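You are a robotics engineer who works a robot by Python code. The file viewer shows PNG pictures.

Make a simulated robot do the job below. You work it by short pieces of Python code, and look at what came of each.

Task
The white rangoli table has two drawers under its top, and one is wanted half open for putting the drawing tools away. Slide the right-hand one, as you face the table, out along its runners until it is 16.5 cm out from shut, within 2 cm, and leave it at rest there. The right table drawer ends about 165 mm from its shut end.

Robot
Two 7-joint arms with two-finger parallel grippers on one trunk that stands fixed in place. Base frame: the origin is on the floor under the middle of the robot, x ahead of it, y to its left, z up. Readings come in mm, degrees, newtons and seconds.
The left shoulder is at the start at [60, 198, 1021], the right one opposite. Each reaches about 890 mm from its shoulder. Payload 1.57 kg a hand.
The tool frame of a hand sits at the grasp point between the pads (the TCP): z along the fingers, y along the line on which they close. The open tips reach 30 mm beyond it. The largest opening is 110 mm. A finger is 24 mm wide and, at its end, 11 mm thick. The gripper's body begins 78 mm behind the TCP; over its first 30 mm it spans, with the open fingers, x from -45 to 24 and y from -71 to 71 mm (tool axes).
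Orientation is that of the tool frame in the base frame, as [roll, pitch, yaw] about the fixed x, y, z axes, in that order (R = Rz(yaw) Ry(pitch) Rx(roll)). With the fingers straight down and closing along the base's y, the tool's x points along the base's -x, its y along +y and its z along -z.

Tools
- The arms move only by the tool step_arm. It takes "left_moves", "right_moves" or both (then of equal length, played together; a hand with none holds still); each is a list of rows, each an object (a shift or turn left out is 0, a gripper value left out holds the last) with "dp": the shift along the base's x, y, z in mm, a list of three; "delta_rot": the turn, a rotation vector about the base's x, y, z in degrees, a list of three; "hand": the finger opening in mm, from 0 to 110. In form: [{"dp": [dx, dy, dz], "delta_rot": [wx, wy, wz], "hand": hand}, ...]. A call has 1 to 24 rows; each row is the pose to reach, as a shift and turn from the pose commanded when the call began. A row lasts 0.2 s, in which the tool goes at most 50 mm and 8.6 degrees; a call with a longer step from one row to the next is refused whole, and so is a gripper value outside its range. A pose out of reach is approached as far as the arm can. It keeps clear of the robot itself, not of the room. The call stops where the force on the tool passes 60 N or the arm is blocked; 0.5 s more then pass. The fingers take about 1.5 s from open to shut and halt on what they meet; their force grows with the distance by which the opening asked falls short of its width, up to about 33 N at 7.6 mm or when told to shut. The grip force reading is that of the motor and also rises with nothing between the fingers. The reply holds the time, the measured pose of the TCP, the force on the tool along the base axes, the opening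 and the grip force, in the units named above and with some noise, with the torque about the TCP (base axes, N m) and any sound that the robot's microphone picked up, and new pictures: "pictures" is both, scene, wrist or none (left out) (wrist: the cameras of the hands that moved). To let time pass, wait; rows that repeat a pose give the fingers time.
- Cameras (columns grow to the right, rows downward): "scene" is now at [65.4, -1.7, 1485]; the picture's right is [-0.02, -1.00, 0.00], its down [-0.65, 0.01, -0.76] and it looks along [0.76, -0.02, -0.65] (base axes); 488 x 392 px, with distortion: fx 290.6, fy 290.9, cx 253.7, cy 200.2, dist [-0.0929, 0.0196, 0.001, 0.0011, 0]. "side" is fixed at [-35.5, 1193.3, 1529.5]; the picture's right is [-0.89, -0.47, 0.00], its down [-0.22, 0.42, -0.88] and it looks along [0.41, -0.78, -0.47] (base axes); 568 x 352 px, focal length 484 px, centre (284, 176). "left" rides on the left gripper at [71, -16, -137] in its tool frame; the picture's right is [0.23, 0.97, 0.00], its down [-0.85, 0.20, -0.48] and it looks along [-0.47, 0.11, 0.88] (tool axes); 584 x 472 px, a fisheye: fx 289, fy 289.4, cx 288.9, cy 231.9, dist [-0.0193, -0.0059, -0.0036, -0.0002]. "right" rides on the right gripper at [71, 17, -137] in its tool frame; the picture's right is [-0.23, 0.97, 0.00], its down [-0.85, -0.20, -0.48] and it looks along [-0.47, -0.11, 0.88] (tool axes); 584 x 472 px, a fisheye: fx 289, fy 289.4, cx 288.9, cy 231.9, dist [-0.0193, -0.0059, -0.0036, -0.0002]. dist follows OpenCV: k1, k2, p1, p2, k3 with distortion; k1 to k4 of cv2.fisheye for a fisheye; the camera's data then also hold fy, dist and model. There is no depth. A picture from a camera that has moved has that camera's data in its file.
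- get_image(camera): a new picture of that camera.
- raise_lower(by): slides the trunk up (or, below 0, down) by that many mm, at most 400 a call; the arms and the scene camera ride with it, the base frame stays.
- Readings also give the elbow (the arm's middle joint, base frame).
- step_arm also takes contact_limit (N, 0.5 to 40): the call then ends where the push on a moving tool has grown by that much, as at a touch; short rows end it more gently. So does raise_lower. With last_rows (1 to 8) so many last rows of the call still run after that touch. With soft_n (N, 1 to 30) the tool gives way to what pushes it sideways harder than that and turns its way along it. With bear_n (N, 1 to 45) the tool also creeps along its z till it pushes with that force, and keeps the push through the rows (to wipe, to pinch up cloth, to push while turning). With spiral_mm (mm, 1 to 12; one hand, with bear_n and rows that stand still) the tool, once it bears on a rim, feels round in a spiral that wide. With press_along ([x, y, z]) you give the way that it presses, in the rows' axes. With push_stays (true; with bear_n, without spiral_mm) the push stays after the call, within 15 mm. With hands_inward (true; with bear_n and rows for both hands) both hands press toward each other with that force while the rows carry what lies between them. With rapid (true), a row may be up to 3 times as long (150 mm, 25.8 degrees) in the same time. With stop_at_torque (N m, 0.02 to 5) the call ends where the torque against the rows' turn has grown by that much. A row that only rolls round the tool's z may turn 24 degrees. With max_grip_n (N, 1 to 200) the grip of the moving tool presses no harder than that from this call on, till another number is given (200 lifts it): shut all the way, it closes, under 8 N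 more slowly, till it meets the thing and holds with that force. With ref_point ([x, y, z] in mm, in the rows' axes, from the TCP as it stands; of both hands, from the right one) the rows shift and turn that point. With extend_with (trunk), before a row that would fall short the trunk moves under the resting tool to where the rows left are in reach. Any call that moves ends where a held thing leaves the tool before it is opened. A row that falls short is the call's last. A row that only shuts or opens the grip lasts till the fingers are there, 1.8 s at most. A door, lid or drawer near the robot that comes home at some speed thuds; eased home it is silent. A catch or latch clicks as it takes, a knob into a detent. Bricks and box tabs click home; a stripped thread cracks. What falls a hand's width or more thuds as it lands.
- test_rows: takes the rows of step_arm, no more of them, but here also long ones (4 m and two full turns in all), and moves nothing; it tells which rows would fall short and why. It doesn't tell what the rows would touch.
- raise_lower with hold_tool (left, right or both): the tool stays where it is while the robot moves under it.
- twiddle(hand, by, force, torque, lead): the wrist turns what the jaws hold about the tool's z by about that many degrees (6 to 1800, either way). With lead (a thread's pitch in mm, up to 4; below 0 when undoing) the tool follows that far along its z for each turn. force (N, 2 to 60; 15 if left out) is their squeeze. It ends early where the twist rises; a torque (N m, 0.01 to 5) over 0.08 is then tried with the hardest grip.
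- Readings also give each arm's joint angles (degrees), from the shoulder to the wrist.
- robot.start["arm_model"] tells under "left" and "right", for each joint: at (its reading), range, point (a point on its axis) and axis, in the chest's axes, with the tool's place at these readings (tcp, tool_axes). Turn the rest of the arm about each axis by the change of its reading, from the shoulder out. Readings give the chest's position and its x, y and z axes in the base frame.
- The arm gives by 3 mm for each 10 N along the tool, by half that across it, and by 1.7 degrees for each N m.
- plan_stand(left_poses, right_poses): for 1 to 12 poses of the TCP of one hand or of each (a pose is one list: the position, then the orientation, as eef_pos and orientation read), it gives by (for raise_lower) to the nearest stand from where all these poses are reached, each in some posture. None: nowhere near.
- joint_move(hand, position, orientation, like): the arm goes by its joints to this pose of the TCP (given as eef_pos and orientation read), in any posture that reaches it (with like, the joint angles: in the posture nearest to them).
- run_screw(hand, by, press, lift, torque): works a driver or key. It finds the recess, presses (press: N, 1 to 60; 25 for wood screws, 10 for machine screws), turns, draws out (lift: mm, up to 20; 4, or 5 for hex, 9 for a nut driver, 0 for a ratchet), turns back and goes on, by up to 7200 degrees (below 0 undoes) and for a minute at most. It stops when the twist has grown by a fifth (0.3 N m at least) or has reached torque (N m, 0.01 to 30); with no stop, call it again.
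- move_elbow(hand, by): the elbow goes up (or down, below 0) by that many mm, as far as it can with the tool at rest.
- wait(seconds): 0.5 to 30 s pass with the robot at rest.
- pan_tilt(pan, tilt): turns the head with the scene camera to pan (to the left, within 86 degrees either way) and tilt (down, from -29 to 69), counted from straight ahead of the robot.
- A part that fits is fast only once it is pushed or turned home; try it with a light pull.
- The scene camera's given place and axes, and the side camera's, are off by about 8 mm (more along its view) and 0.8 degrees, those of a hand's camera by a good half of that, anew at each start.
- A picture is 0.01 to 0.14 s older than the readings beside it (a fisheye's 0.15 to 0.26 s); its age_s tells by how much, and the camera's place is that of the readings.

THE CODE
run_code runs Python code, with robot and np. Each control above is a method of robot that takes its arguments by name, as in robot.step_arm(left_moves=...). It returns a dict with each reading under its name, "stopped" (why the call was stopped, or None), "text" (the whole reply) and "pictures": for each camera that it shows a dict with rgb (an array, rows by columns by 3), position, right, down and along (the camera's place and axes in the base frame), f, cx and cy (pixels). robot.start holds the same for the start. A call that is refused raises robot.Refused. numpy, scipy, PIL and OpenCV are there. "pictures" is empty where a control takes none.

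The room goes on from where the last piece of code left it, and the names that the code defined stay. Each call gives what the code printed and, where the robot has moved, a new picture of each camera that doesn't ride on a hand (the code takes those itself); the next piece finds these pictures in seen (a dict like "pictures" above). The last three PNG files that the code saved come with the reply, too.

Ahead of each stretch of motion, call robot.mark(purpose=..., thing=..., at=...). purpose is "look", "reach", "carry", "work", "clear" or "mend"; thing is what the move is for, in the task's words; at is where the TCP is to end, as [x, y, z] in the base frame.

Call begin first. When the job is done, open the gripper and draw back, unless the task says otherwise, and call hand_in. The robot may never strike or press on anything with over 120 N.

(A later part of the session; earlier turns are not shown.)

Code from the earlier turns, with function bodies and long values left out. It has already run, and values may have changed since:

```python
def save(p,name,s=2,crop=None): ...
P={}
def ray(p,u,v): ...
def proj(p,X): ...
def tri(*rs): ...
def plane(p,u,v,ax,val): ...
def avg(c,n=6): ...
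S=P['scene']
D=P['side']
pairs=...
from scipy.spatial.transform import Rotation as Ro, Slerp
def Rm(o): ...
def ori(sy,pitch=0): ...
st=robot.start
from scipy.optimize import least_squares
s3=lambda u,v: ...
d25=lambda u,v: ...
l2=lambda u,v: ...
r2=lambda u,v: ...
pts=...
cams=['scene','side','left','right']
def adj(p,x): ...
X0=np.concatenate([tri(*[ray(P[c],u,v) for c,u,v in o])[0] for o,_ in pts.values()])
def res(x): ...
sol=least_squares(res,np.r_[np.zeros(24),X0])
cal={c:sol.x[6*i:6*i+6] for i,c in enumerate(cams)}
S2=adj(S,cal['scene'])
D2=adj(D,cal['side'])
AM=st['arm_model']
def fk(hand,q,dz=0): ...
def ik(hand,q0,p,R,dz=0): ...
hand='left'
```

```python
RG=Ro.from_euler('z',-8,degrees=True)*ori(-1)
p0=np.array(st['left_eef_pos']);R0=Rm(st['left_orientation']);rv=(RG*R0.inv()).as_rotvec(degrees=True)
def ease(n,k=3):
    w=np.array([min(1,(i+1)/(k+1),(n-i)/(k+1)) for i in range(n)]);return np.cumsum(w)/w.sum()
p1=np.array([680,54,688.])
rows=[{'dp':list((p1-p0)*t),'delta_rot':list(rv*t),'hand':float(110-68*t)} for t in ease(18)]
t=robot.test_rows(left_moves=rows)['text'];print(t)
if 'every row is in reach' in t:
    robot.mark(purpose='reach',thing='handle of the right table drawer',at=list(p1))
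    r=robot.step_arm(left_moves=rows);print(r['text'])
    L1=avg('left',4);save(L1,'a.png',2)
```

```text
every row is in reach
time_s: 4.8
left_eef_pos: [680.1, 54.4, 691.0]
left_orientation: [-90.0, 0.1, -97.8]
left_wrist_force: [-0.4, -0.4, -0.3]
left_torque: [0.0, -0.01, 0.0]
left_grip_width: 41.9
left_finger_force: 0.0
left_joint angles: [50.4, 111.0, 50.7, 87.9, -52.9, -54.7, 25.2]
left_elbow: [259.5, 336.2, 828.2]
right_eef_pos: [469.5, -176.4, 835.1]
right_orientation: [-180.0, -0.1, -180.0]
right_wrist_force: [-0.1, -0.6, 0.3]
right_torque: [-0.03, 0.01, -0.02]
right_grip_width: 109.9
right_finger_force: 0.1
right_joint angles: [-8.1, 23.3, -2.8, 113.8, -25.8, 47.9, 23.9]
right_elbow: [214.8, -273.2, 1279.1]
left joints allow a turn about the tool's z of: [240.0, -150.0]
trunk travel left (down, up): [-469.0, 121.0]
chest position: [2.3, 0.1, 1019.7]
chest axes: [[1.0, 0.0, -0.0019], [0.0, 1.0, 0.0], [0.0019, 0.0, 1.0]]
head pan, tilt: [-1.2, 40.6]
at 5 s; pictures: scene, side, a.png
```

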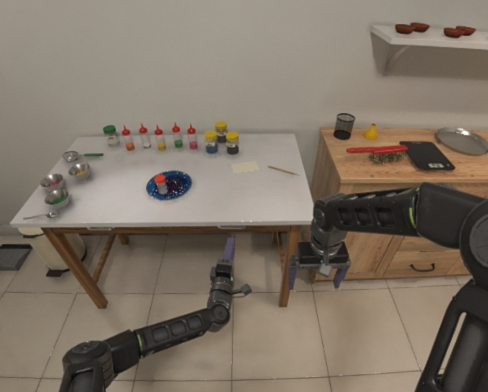

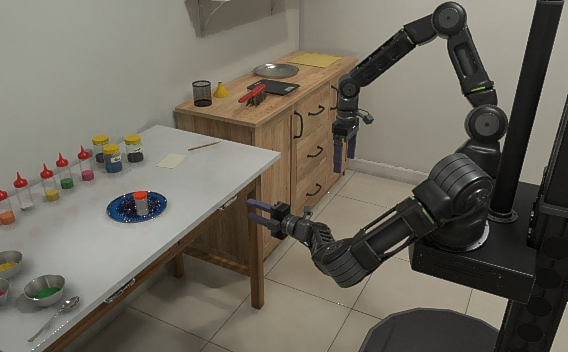

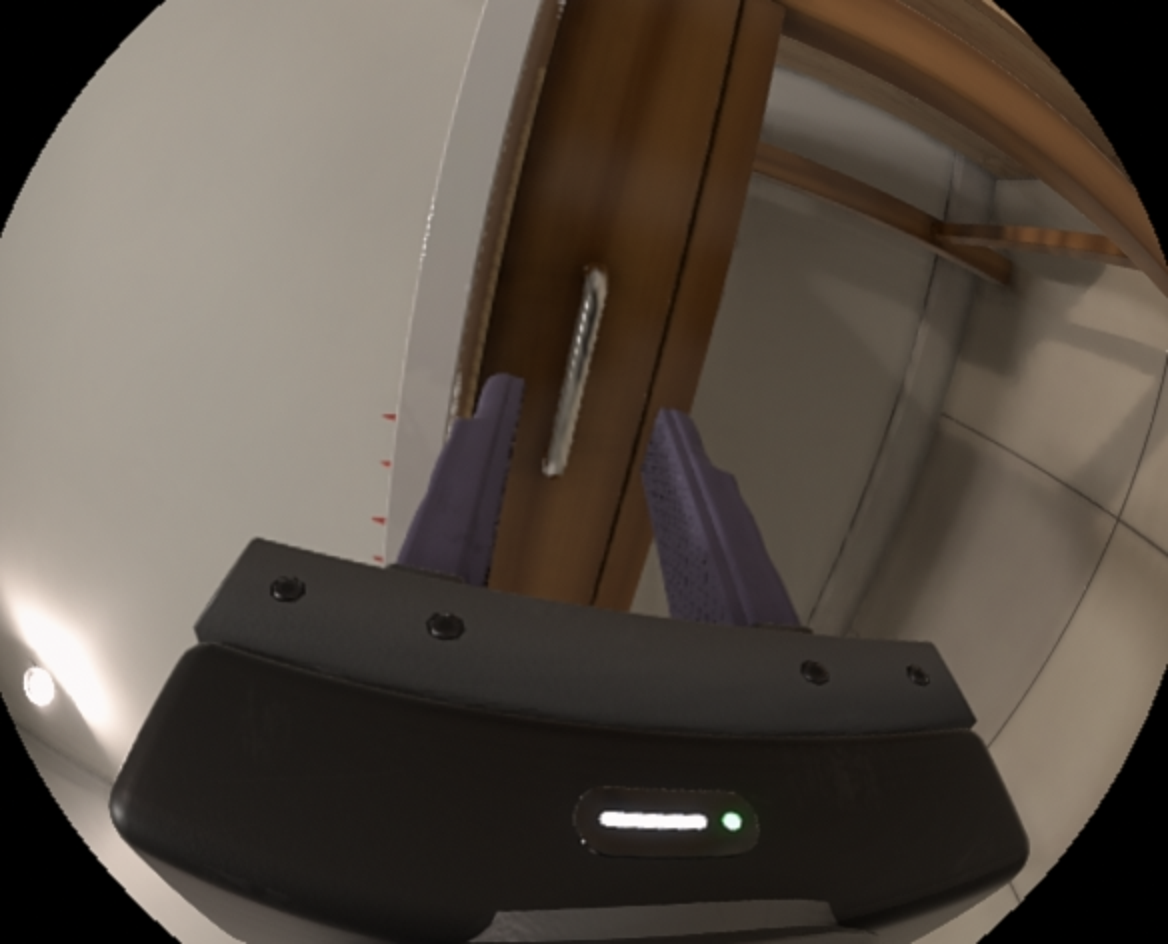

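```python
S1=adj(avg('scene'),cal['scene']);D1=adj(avg('side'),cal['side']);La=L1
print({k:v for k,v in L1.items() if k!='rgb'})
save(L1,'a.png',6,(200,110,380,270));save(S1,'b.png',10,(195,210,275,280));save(D1,'c.png',10,(200,170,300,240))
for x in (780,795,810,825):
    print(x,plane(L1,596/2,270/2,0,x),plane(L1,552/2,474/2,0,x),plane(L1,575/2,385/2,0,x),'gap',plane(L1,660/2,355/2,0,x),'top',plane(L1,490/2,320/2,0,x))
print('edge',plane(L1,412/2,320/2,0,751),plane(L1,467/2,320/2,0,751))
tc=np.array(r['left_eef_pos']);Rc=Rm(r['left_orientation'])
for v in ([12,-21,30],[12,21,30],[-12,21,30],[0,-26,30],[0,26,30]):
    X=tc+Rc.apply(v);print(v,proj(L1,X)*2,(proj(S1,X)-[195,210])*10,(proj(D1,X)-[200,170])*10)
```

```text
{'position': array([534.9,   4. , 707. ]), 'right': array([-0.0305, -0.2228, -0.9744]), 'down': array([-0.3584,  0.9125, -0.1974]), 'along': array([ 0.9331,  0.3433, -0.1077]), 'f': 289.0, 'cx': 288.9, 'cy': 231.9, 'fy': 289.4, 'dist': array([-0.0193, -0.0059, -0.0036, -0.0002]), 'model': 'fisheye', 'age_s': 0.164}
780 [780.    8.1 690.6] [780.  101.5 689.1] [780.   58.7 688.1] gap [780.   37.4 655.1] top [780.   38.4 729.7]
795 [795.    8.3 689.6] [795.  107.5 688. ] [795.   62.1 686.9] gap [795.   39.5 651.9] top [795.   40.5 731.1]
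810 [810.    8.6 688.6] [810.  113.5 686.9] [810.   65.4 685.7] gap [810.   41.5 648.7] top [810.   42.6 732.5]
825 [825.    8.8 687.6] [825.  119.4 685.9] [825.   68.8 684.6] gap [825.   43.6 645.6] top [825.   44.7 733.9]
edge [751.   39.8 756.8] [751.   36.  735.6]
[12, -21, 30] [519.2154479  359.34485137] [400.49036651 313.44183273] [511.0785384  309.67168563]
[12, 21, 30] [652.14050156 388.59372959] [404.5016099 390.1928093] [515.92651813 417.67789553]
[-12, 21, 30] [631.74168002 455.17431686] [336.98276682 383.56775543] [469.75717675 449.23056924]
[0, -26, 30] [496.39353874 391.78627353] [365.09460721 300.66646116] [487.18366516 311.89372668]
[0, 26, 30] [656.64169055 426.01538754] [371.28264296 395.72750452] [493.57033953 446.09797666]
at 5 s; pictures: a.png, b.png, c.png
```

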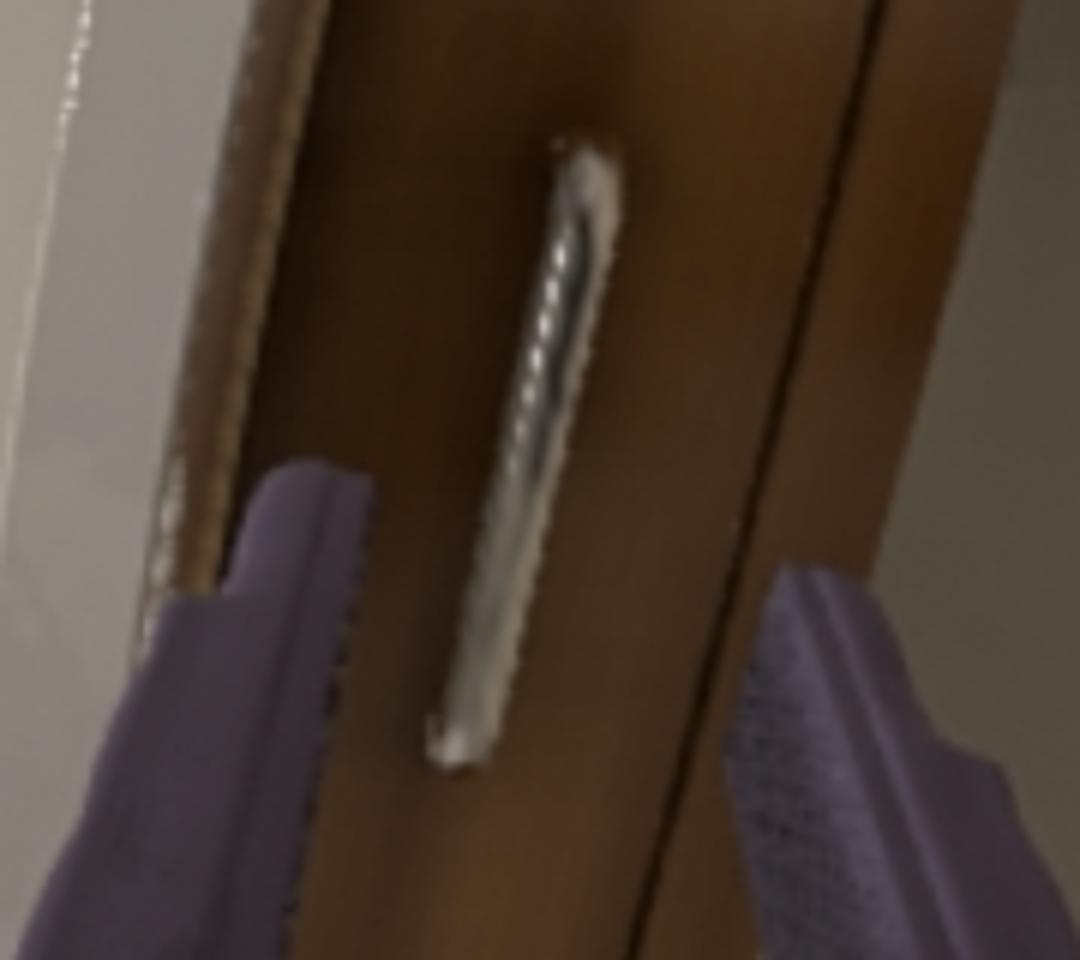

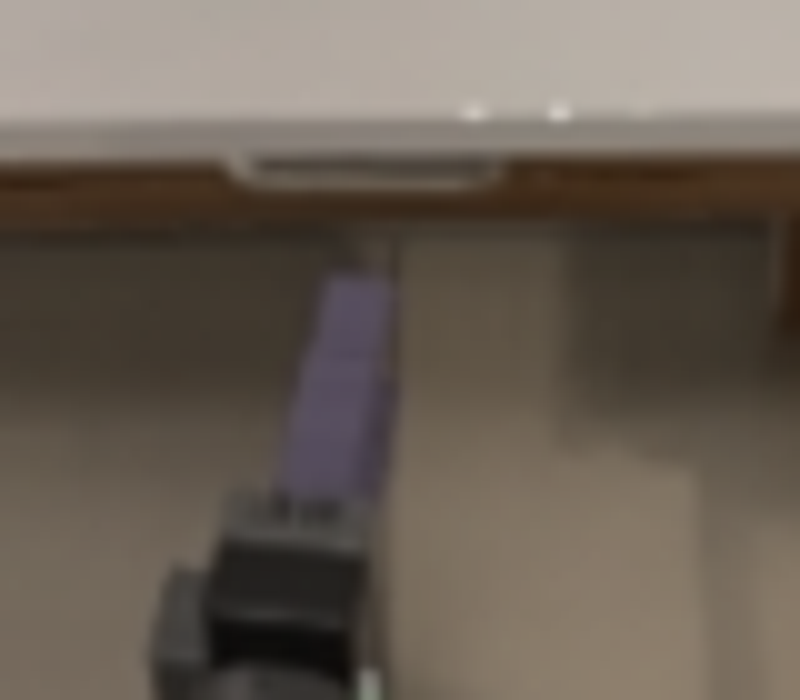

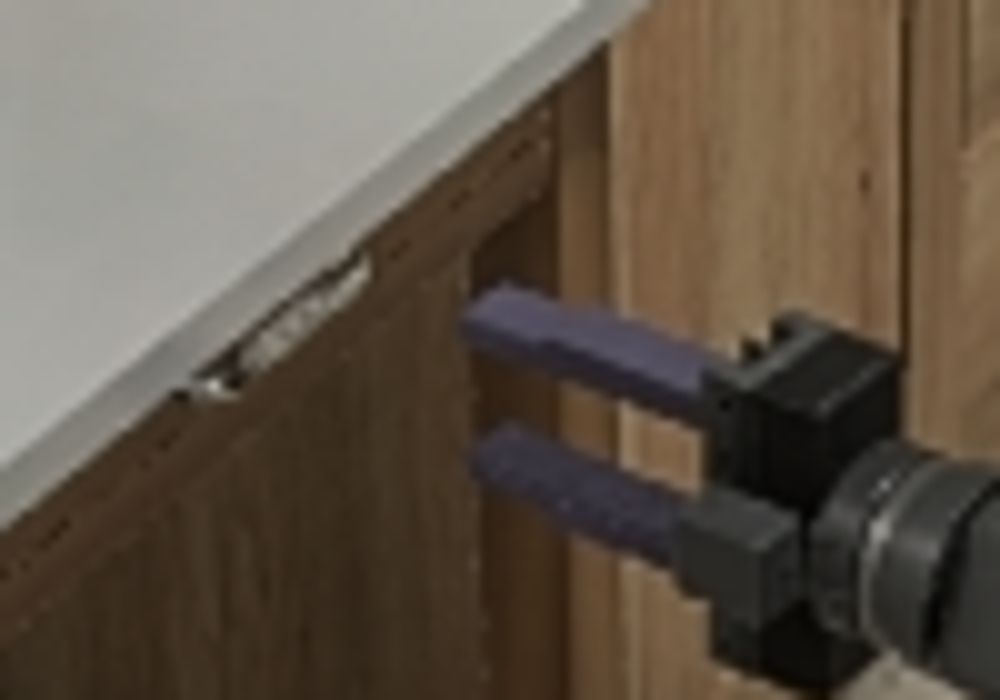

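```python
def xz(r1,r2):
    (o1,d1),(o2,d2)=r1,r2
    s=np.linalg.solve(np.c_[d1[[0,2]],-d2[[0,2]]],(o2-o1)[[0,2]]);return (o1+s[0]*d1).round(1)
for du,dv in((0,0),(-4,-9)):
    W=lambda u,v:ray(L1,u/2+du,v/2+dv)
    print('rail bottom',xz(ray(S1,243,232.2),W(718,310)),xz(ray(D1,252,190.8),W(718,310)))
    print('gap',xz(ray(S1,262,228),W(660,355)),xz(ray(D1,252,185.8),W(660,355)))
    print('bar',xz(ray(S1,231.5,227.8),W(575,385)),xz(ray(D1,229.5,202.6),W(575,385)))
    print('edge top',xz(ray(S1,231.5,222),W(412,320)),xz(ray(D1,229.5,193.3),W(412,320)))
    print('edge bottom',xz(ray(S1,252,225.7),W(467,320)))
print(S1['rgb'][220:236,228:236].mean((1,2)).round(),S1['rgb'][220:236,250:260].mean((1,2)).round())
```

```text
rail bottom [829.   12.8 620.8] [ 827.8 -154.9  621.2]
gap [828.  -61.  644.9] [ 824.3 -151.1  645.7]
bar [792.9  54.  687.1] [790.1  46.6 687.3]
edge top [755.4  49.9 757.8] [753.5  93.3 757.4]
edge bottom [756.8 -20.3 736.4]
rail bottom [821.3  12.7 629.5] [ 819.2 -141.7  630.1]
gap [821.  -60.5 652.7] [ 816.6 -139.2  653.6]
bar [787.7  53.6 692.8] [784.5  54.2 692.9]
edge top [752.   49.6 761.4] [749.9  98.3 760.9]
edge bottom [753.3 -20.2 740.3]
[170. 159. 132. 129. 128.  98.  69.  78.  88.  56.  41.  42.  50.  52.
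  56.  57.] [177. 166. 134. 131. 129.  89.  49.  41.  47.  46.  43.  43.  45.  47.
  53.  55.]
at 5 s; pictures: none, as the robot has not moved
```

```python
robot.mark(purpose='reach',thing='handle of the right table drawer',at=[781,54,690])
r=robot.step_arm(left_moves=[{'dp':[d,0,-0.5],'hand':34} for d in (18,42,62,74)]);print(r['left_eef_pos'],r['left_wrist_force'],r['stopped'])
if not r['stopped'] and np.linalg.norm(r['left_wrist_force'])<3:
    r=robot.step_arm(left_moves=[{'dp':[d,0,0]} for d in (10,20,27)],contact_limit=5)
print(r['text'])
L2=avg('left',4);save(L2,'a.png',2)
save(avg('side'),'b.png',10,(200,170,300,240))
```

```text
[754.1, 57.5, 686.5] [0.0, 0.7, 0.0] None
time_s: 7.7
left_eef_pos: [780.1, 54.8, 687.7]
left_orientation: [-90.1, 0.1, -97.8]
left_wrist_force: [-0.3, -0.9, -0.4]
left_torque: [0.01, -0.01, 0.0]
left_grip_width: 33.9
left_finger_force: 0.0
left_joint angles: [30.2, 107.7, 48.5, 60.5, -47.4, -48.6, 43.3]
left_elbow: [318.5, 274.1, 870.0]
right_eef_pos: [469.4, -176.5, 835.1]
right_orientation: [-180.0, -0.1, -180.0]
right_wrist_force: [0.1, 0.0, 0.6]
right_torque: [0.01, 0.0, 0.01]
right_grip_width: 109.9
right_finger_force: 0.1
right_joint angles: [-8.1, 23.3, -2.8, 113.9, -25.9, 47.8, 23.9]
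right_elbow: [214.8, -273.2, 1279.1]
left joints allow a turn about the tool's z of: [290.0, -130.0]
trunk travel left (down, up): [-469.0, 121.0]
chest position: [1.4, -0.0, 1021.8]
chest axes: [[1.0, 0.0, -0.0021], [0.0, 1.0, 0.0001], [0.0021, -0.0001, 1.0]]
head pan, tilt: [-1.2, 40.6]
at 8 s; pictures: scene, side, a.png, b.png
```

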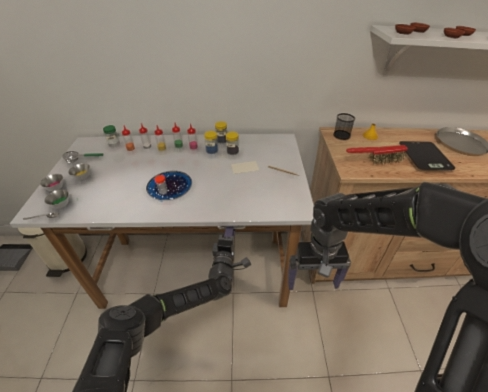

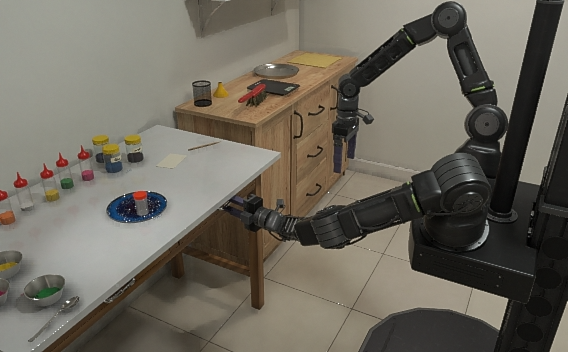

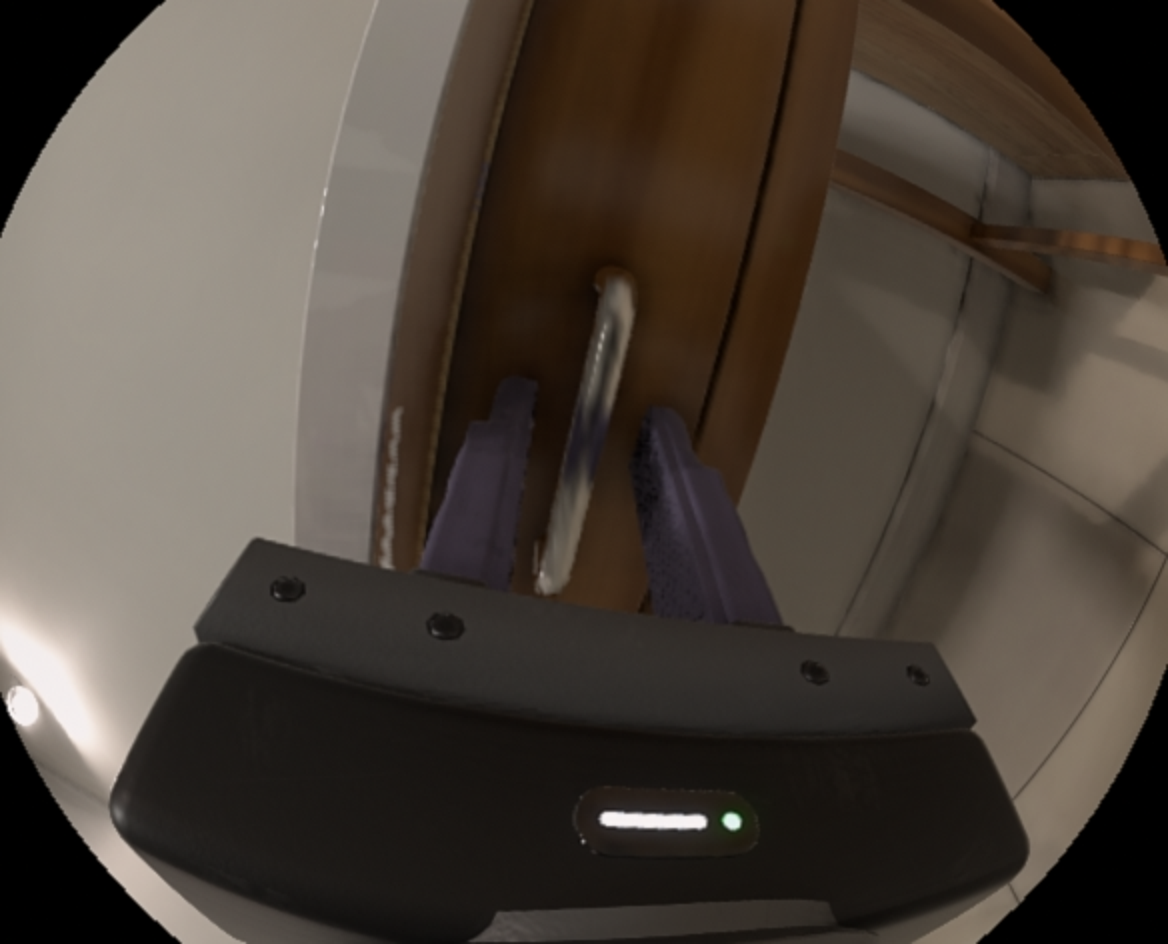

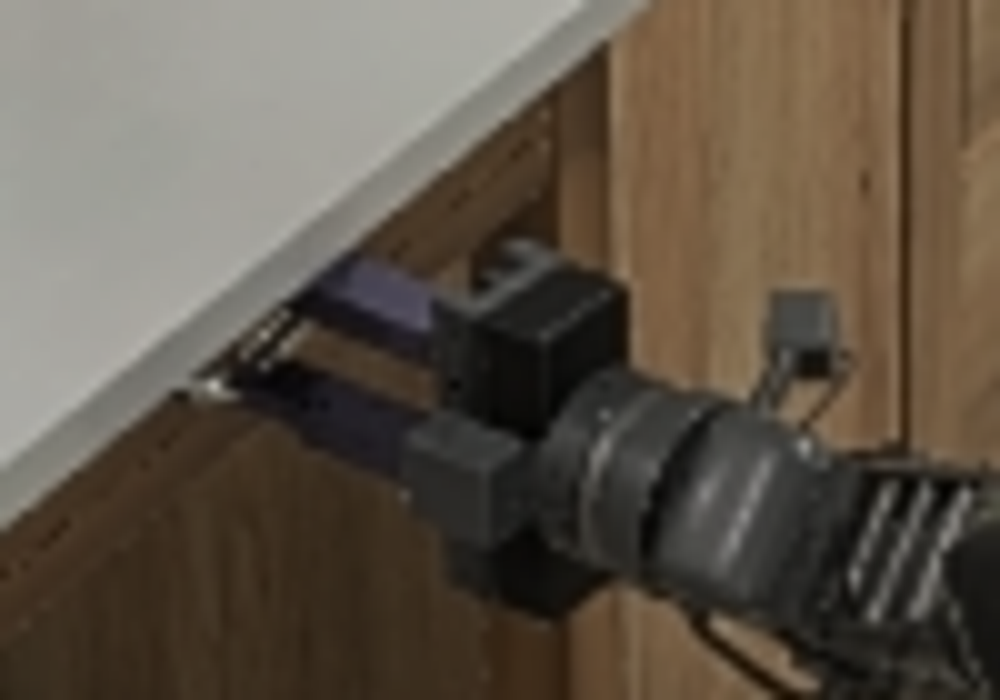

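```python
print(tri(ray(L1,552/2-4,475/2-9),ray(L2,546/2-4,594/2-9)))
robot.mark(purpose='reach',thing='handle of the right table drawer',at=[781,54,688])
r=robot.step_arm(left_moves=[{'hand':0}]);print(r['text'])
g0=np.array(r['left_eef_pos'])
L3=avg('left',4);save(L3,'a.png',2)
```

```text
(array([783.1,  95.2, 693.5]), [np.float64(0.7), np.float64(0.7)])
time_s: 8.6
left_eef_pos: [780.5, 55.7, 690.0]
left_orientation: [-90.0, 0.1, -97.8]
left_wrist_force: [-1.1, -0.3, 3.6]
left_mean force: [-0.12, -0.19, 1.14]
left_torque: [-0.01, 0.03, -0.01]
left_grip_width: 9.9
left_finger_force: 32.8
left_joint angles: [30.4, 107.5, 48.5, 60.8, -47.3, -48.6, 43.2]
left_elbow: [318.4, 271.6, 872.3]
right_eef_pos: [469.2, -176.6, 835.1]
right_orientation: [-180.0, -0.1, -180.0]
right_wrist_force: [-0.4, 0.1, 0.1]
right_mean force: [0.38, 0.18, 0.06]
right_torque: [-0.02, 0.01, 0.01]
right_grip_width: 109.9
right_finger_force: 0.1
right_joint angles: [-8.1, 23.4, -2.9, 113.9, -25.9, 47.8, 23.9]
right_elbow: [213.7, -270.6, 1280.1]
left joints allow a turn about the tool's z of: [290.0, -130.0]
trunk travel left (down, up): [-469.0, 121.0]
chest position: [1.0, -0.1, 1021.9]
chest axes: [[1.0, 0.0, -0.0017], [0.0, 1.0, 0.0002], [0.0017, -0.0002, 1.0]]
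head pan, tilt: [-1.2, 40.6]
at 9 s; pictures: scene, side, a.png
```

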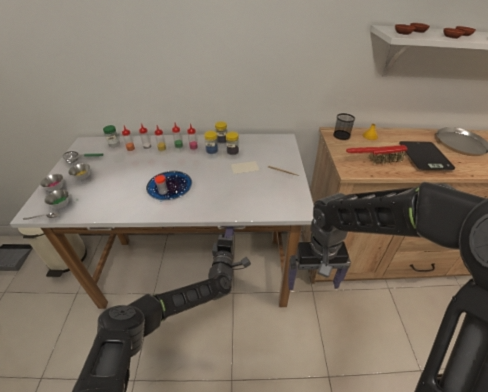

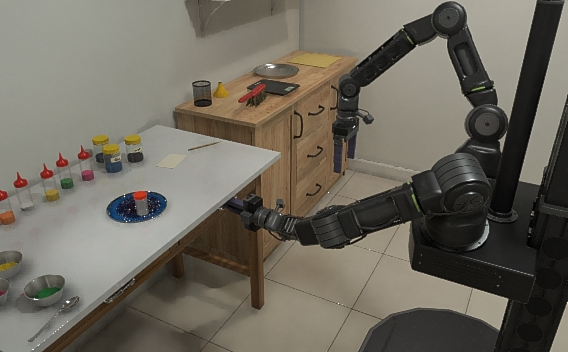

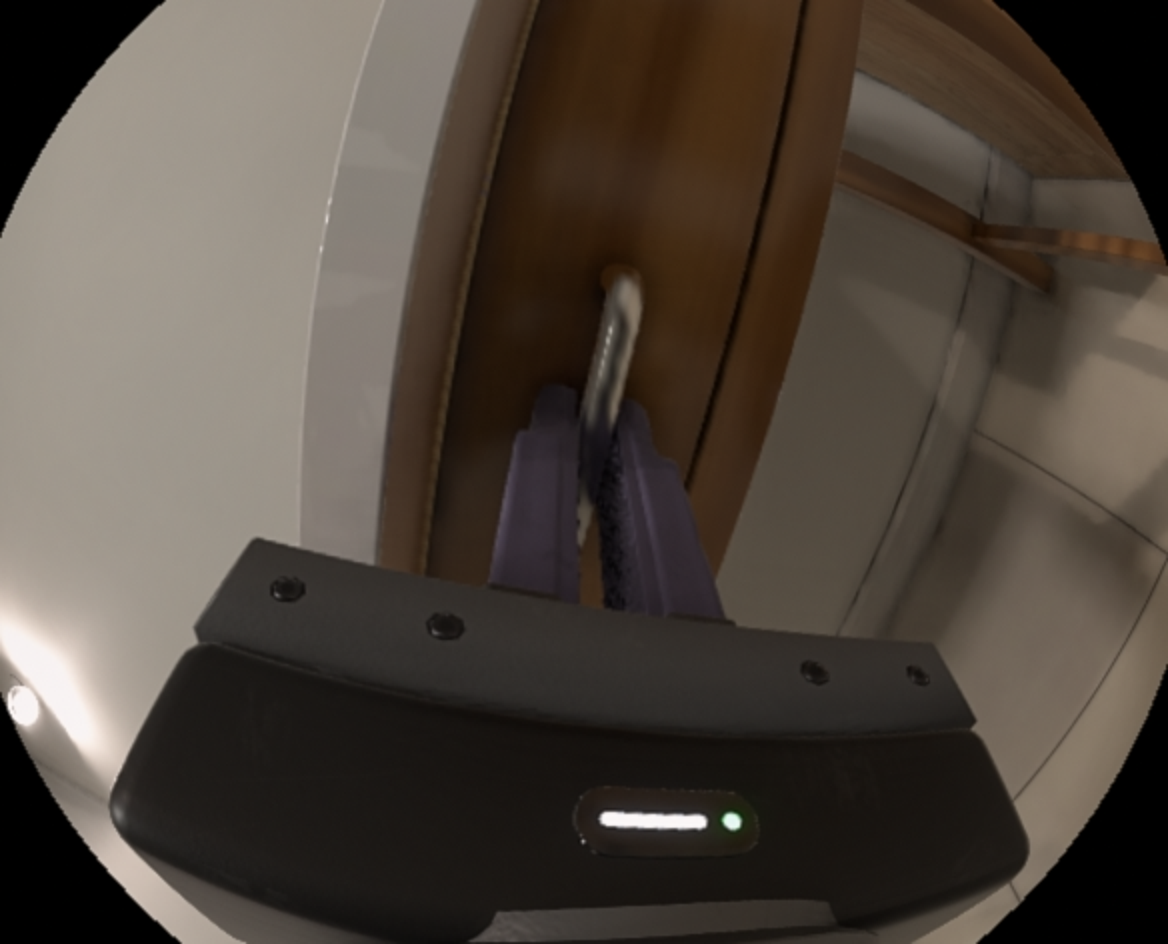

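```python
rows=[{'dp':[-166*t,0,min(2,20*t)]} for t in ease(20,4)]
t=robot.test_rows(left_moves=rows)['text'];print(t)
if 'every row is in reach' in t:
    robot.mark(purpose='work',thing='right table drawer',at=[615,55,690])
    r=robot.step_arm(left_moves=rows,soft_n=8);print(r['text'])
    print('moved',np.array(r['left_eef_pos'])-g0)
    L4=avg('left',4);save(L4,'a.png',2)
```

```text
every row is in reach
time_s: 13.1
left_eef_pos: [614.4, 54.9, 689.9]
left_orientation: [-90.2, 0.0, -97.8]
left_wrist_force: [1.3, 0.8, -0.8]
left_torque: [0.0, 0.1, 0.04]
left_grip_width: 9.8
left_finger_force: 33.1
left_joint angles: [48.6, 102.2, 37.7, 100.6, -47.8, -70.2, 28.7]
left_elbow: [272.5, 361.4, 864.3]
right_eef_pos: [469.5, -176.4, 835.1]
right_orientation: [-180.0, -0.1, -180.0]
right_wrist_force: [-0.6, -0.1, 0.8]
right_torque: [-0.01, 0.03, 0.02]
right_grip_width: 109.9
right_finger_force: 0.1
right_joint angles: [-8.1, 23.4, -2.8, 113.9, -25.9, 47.8, 23.9]
right_elbow: [216.4, -272.8, 1276.6]
left joints allow a turn about the tool's z of: [210.0, -150.0]
trunk travel left (down, up): [-469.0, 121.0]
chest position: [1.3, 0.2, 1021.8]
chest axes: [[1.0, -0.0001, -0.002], [0.0001, 1.0, -0.0001], [0.002, 0.0001, 1.0]]
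head pan, tilt: [-1.2, 40.6]
moved [-1.661e+02 -8.000e-01 -1.000e-01]
at 13 s; pictures: scene, side, a.png
```

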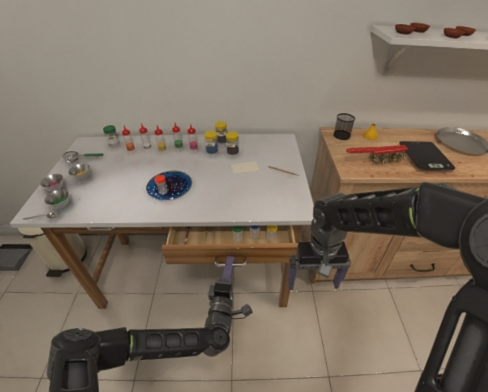

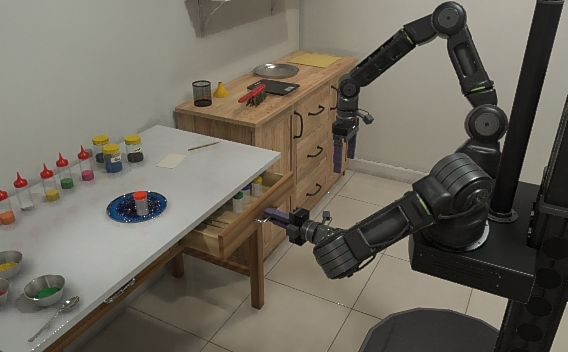

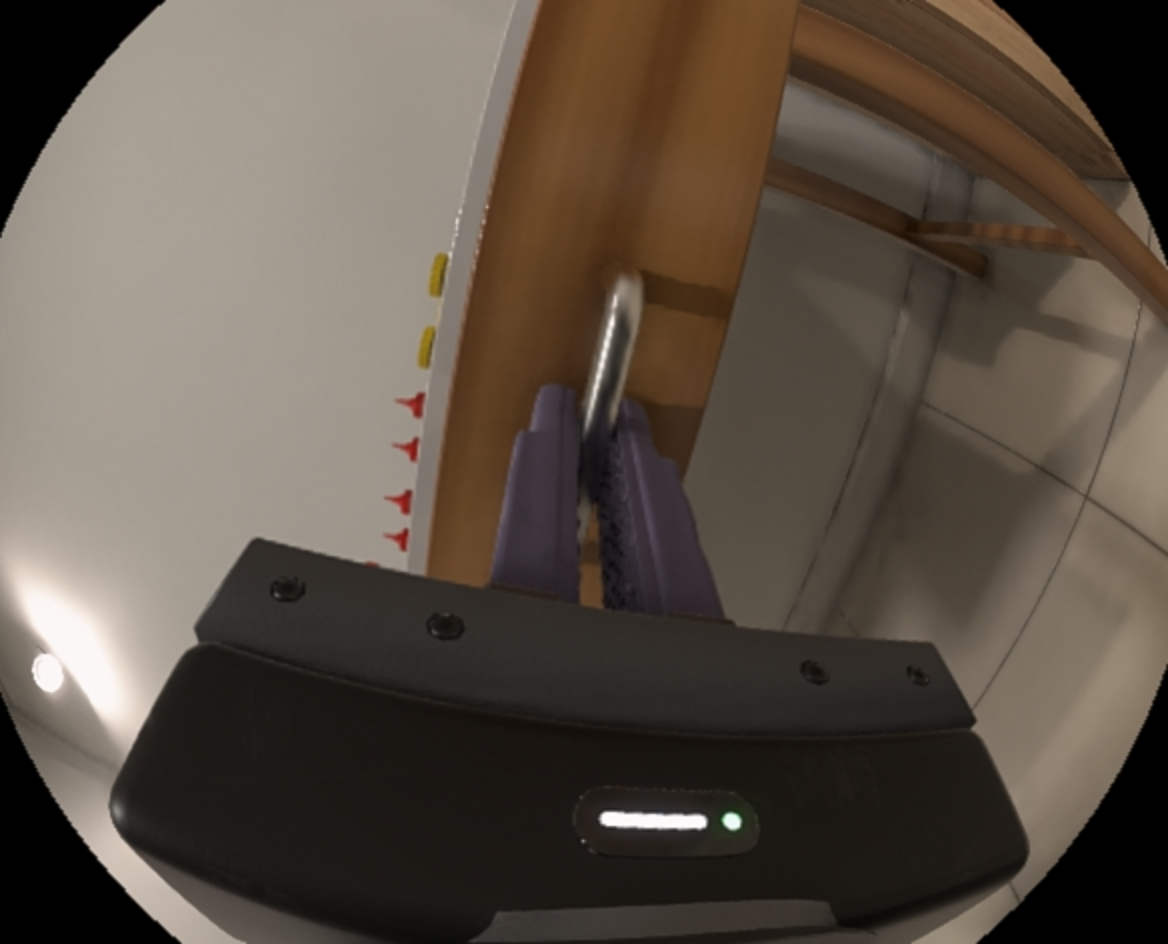

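```python
S4=adj(avg('scene'),cal['scene'])
rows=[{'hand':50}]
for t in ease(8,2):
    k=max(0,(t-0.4)/0.6)
    rows.append({'dp':[-120*t,17*t+15*k,0],'delta_rot':[0,0,-10*k],'hand':50})
t=robot.test_rows(left_moves=rows)['text'];print(t)
if 'every row is in reach' in t:
    robot.mark(purpose='clear',thing='handle of the right table drawer',at=[494,87,690])
    r=robot.step_arm(left_moves=rows);print(r['text'])
    L5=avg('left',4);save(L5,'a.png',2)
    S5=adj(avg('scene'),cal['scene']);D5=adj(avg('side'),cal['side'])
    save(S5,'b.png',7,(150,200,320,300));save(D5,'c.png',7,(160,150,320,280))
```

```text
every row is in reach
time_s: 15.9
left_eef_pos: [493.9, 88.2, 689.6]
left_orientation: [-90.0, 0.1, -107.9]
left_wrist_force: [0.3, 0.2, -0.1]
left_torque: [-0.02, -0.01, 0.04]
left_grip_width: 49.9
left_finger_force: 0.0
left_joint angles: [66.1, 94.3, 26.1, 118.9, -66.8, -66.9, 31.4]
left_elbow: [196.3, 435.7, 876.1]
right_eef_pos: [469.4, -176.2, 835.1]
right_orientation: [-180.0, -0.1, -180.0]
right_wrist_force: [-0.7, 0.4, 0.4]
right_torque: [0.01, 0.02, 0.01]
right_grip_width: 109.9
right_finger_force: 0.0
right_joint angles: [-8.1, 23.5, -2.9, 113.8, -25.8, 47.7, 23.9]
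right_elbow: [215.3, -271.8, 1278.0]
left joints allow a turn about the tool's z of: [210.0, -150.0]
trunk travel left (down, up): [-469.0, 121.0]
chest position: [1.7, 1.2, 1020.9]
chest axes: [[1.0, 0.0, -0.0015], [0.0, 1.0, -0.0003], [0.0015, 0.0003, 1.0]]
head pan, tilt: [-1.2, 40.6]
at 16 s; pictures: scene, side, a.png, b.png, c.png
```

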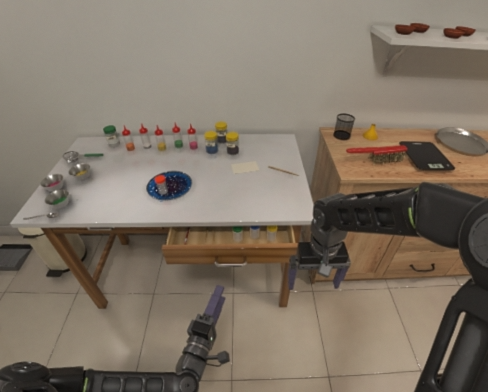

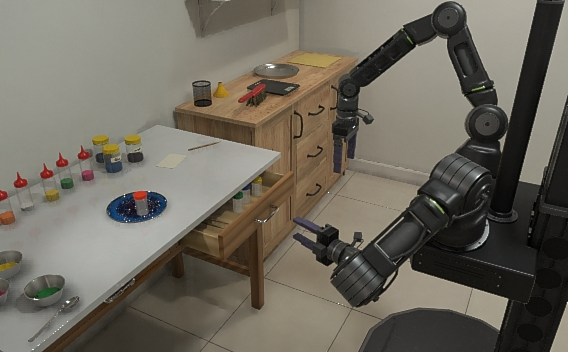

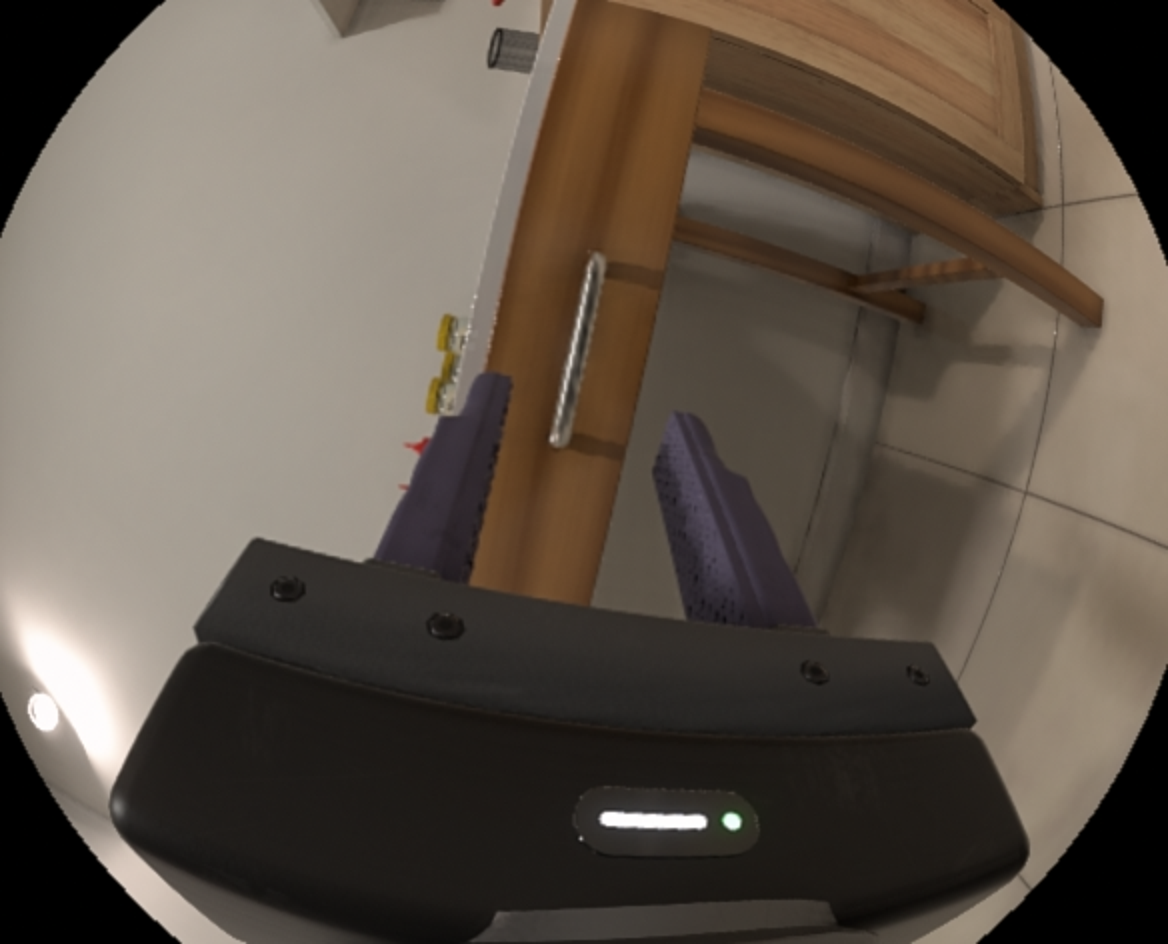

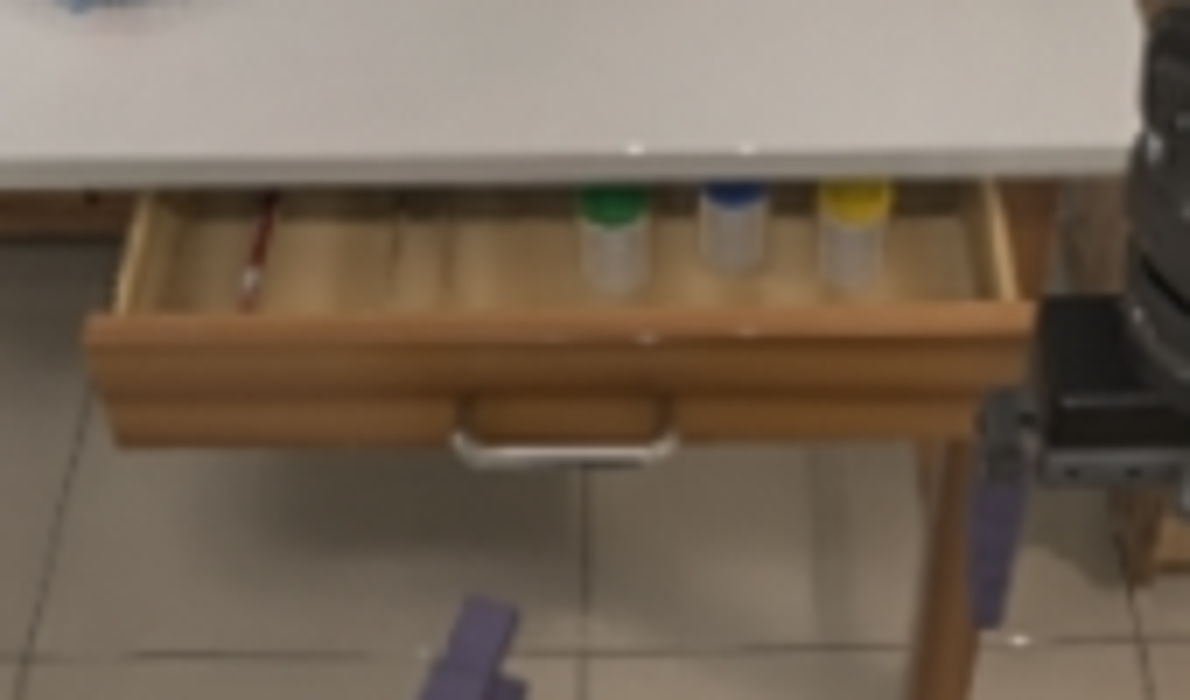

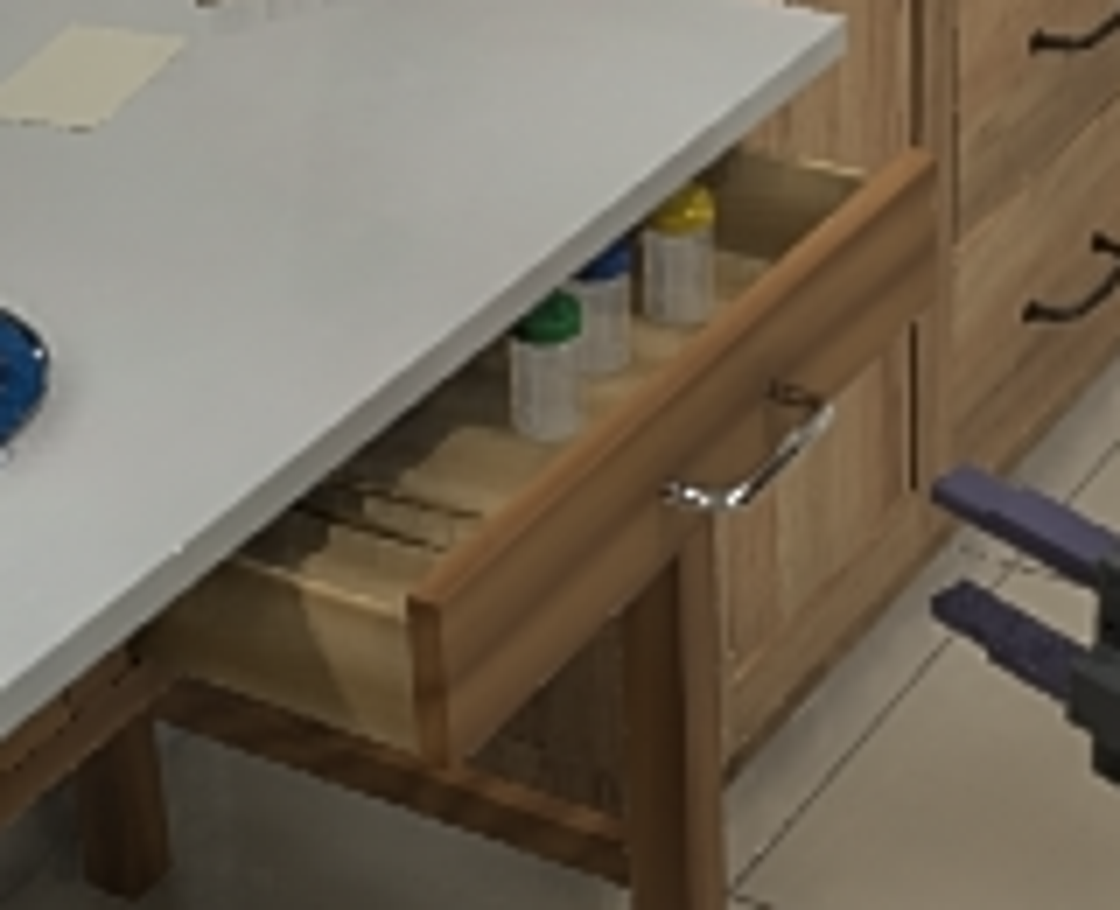

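```python
print('scene bar now',plane(S5,150+565/7,200+456/7,2,690),'start',plane(S1,231.5,227.8,2,690))
print('side bar now',plane(D5,160+780/7,150+458/7,2,690),'start',plane(D1,229.5,202.6,2,690),'left drawer bar',plane(D5,70+415/8,230+495/8,2,690))
import time;time.sleep(2)
S6=avg('scene')
for p in (S4,S5,S6):print(p['rgb'][241:267,190:205].mean((1,2)).round().astype(int))
```

```text
scene bar now [627.3  52.  690. ] start [790.2  53.8 690. ]
side bar now [622.5  54.4 690. ] start [787.4  50.2 690. ] left drawer bar [784.4 548.2 690. ]
[103 104 105 105 101  92  88  81  72  74  75  74  71  67  62  61  67  74
  76  75  72  68  64  68  70  70]
[103 104 105 105 101  93  88  82  74  75  77  75  71  68  63  62  68  74
  77  76  73  69  64  67  69  69]
[103 104 105 105 101  93  87  82  74  75  76  75  72  68  63  62  68  74
  77  75  73  69  64  68  69  69]
at 16 s; pictures: none, as the robot has not moved
```

Request:
hand_in()

```text
Handed in.
```

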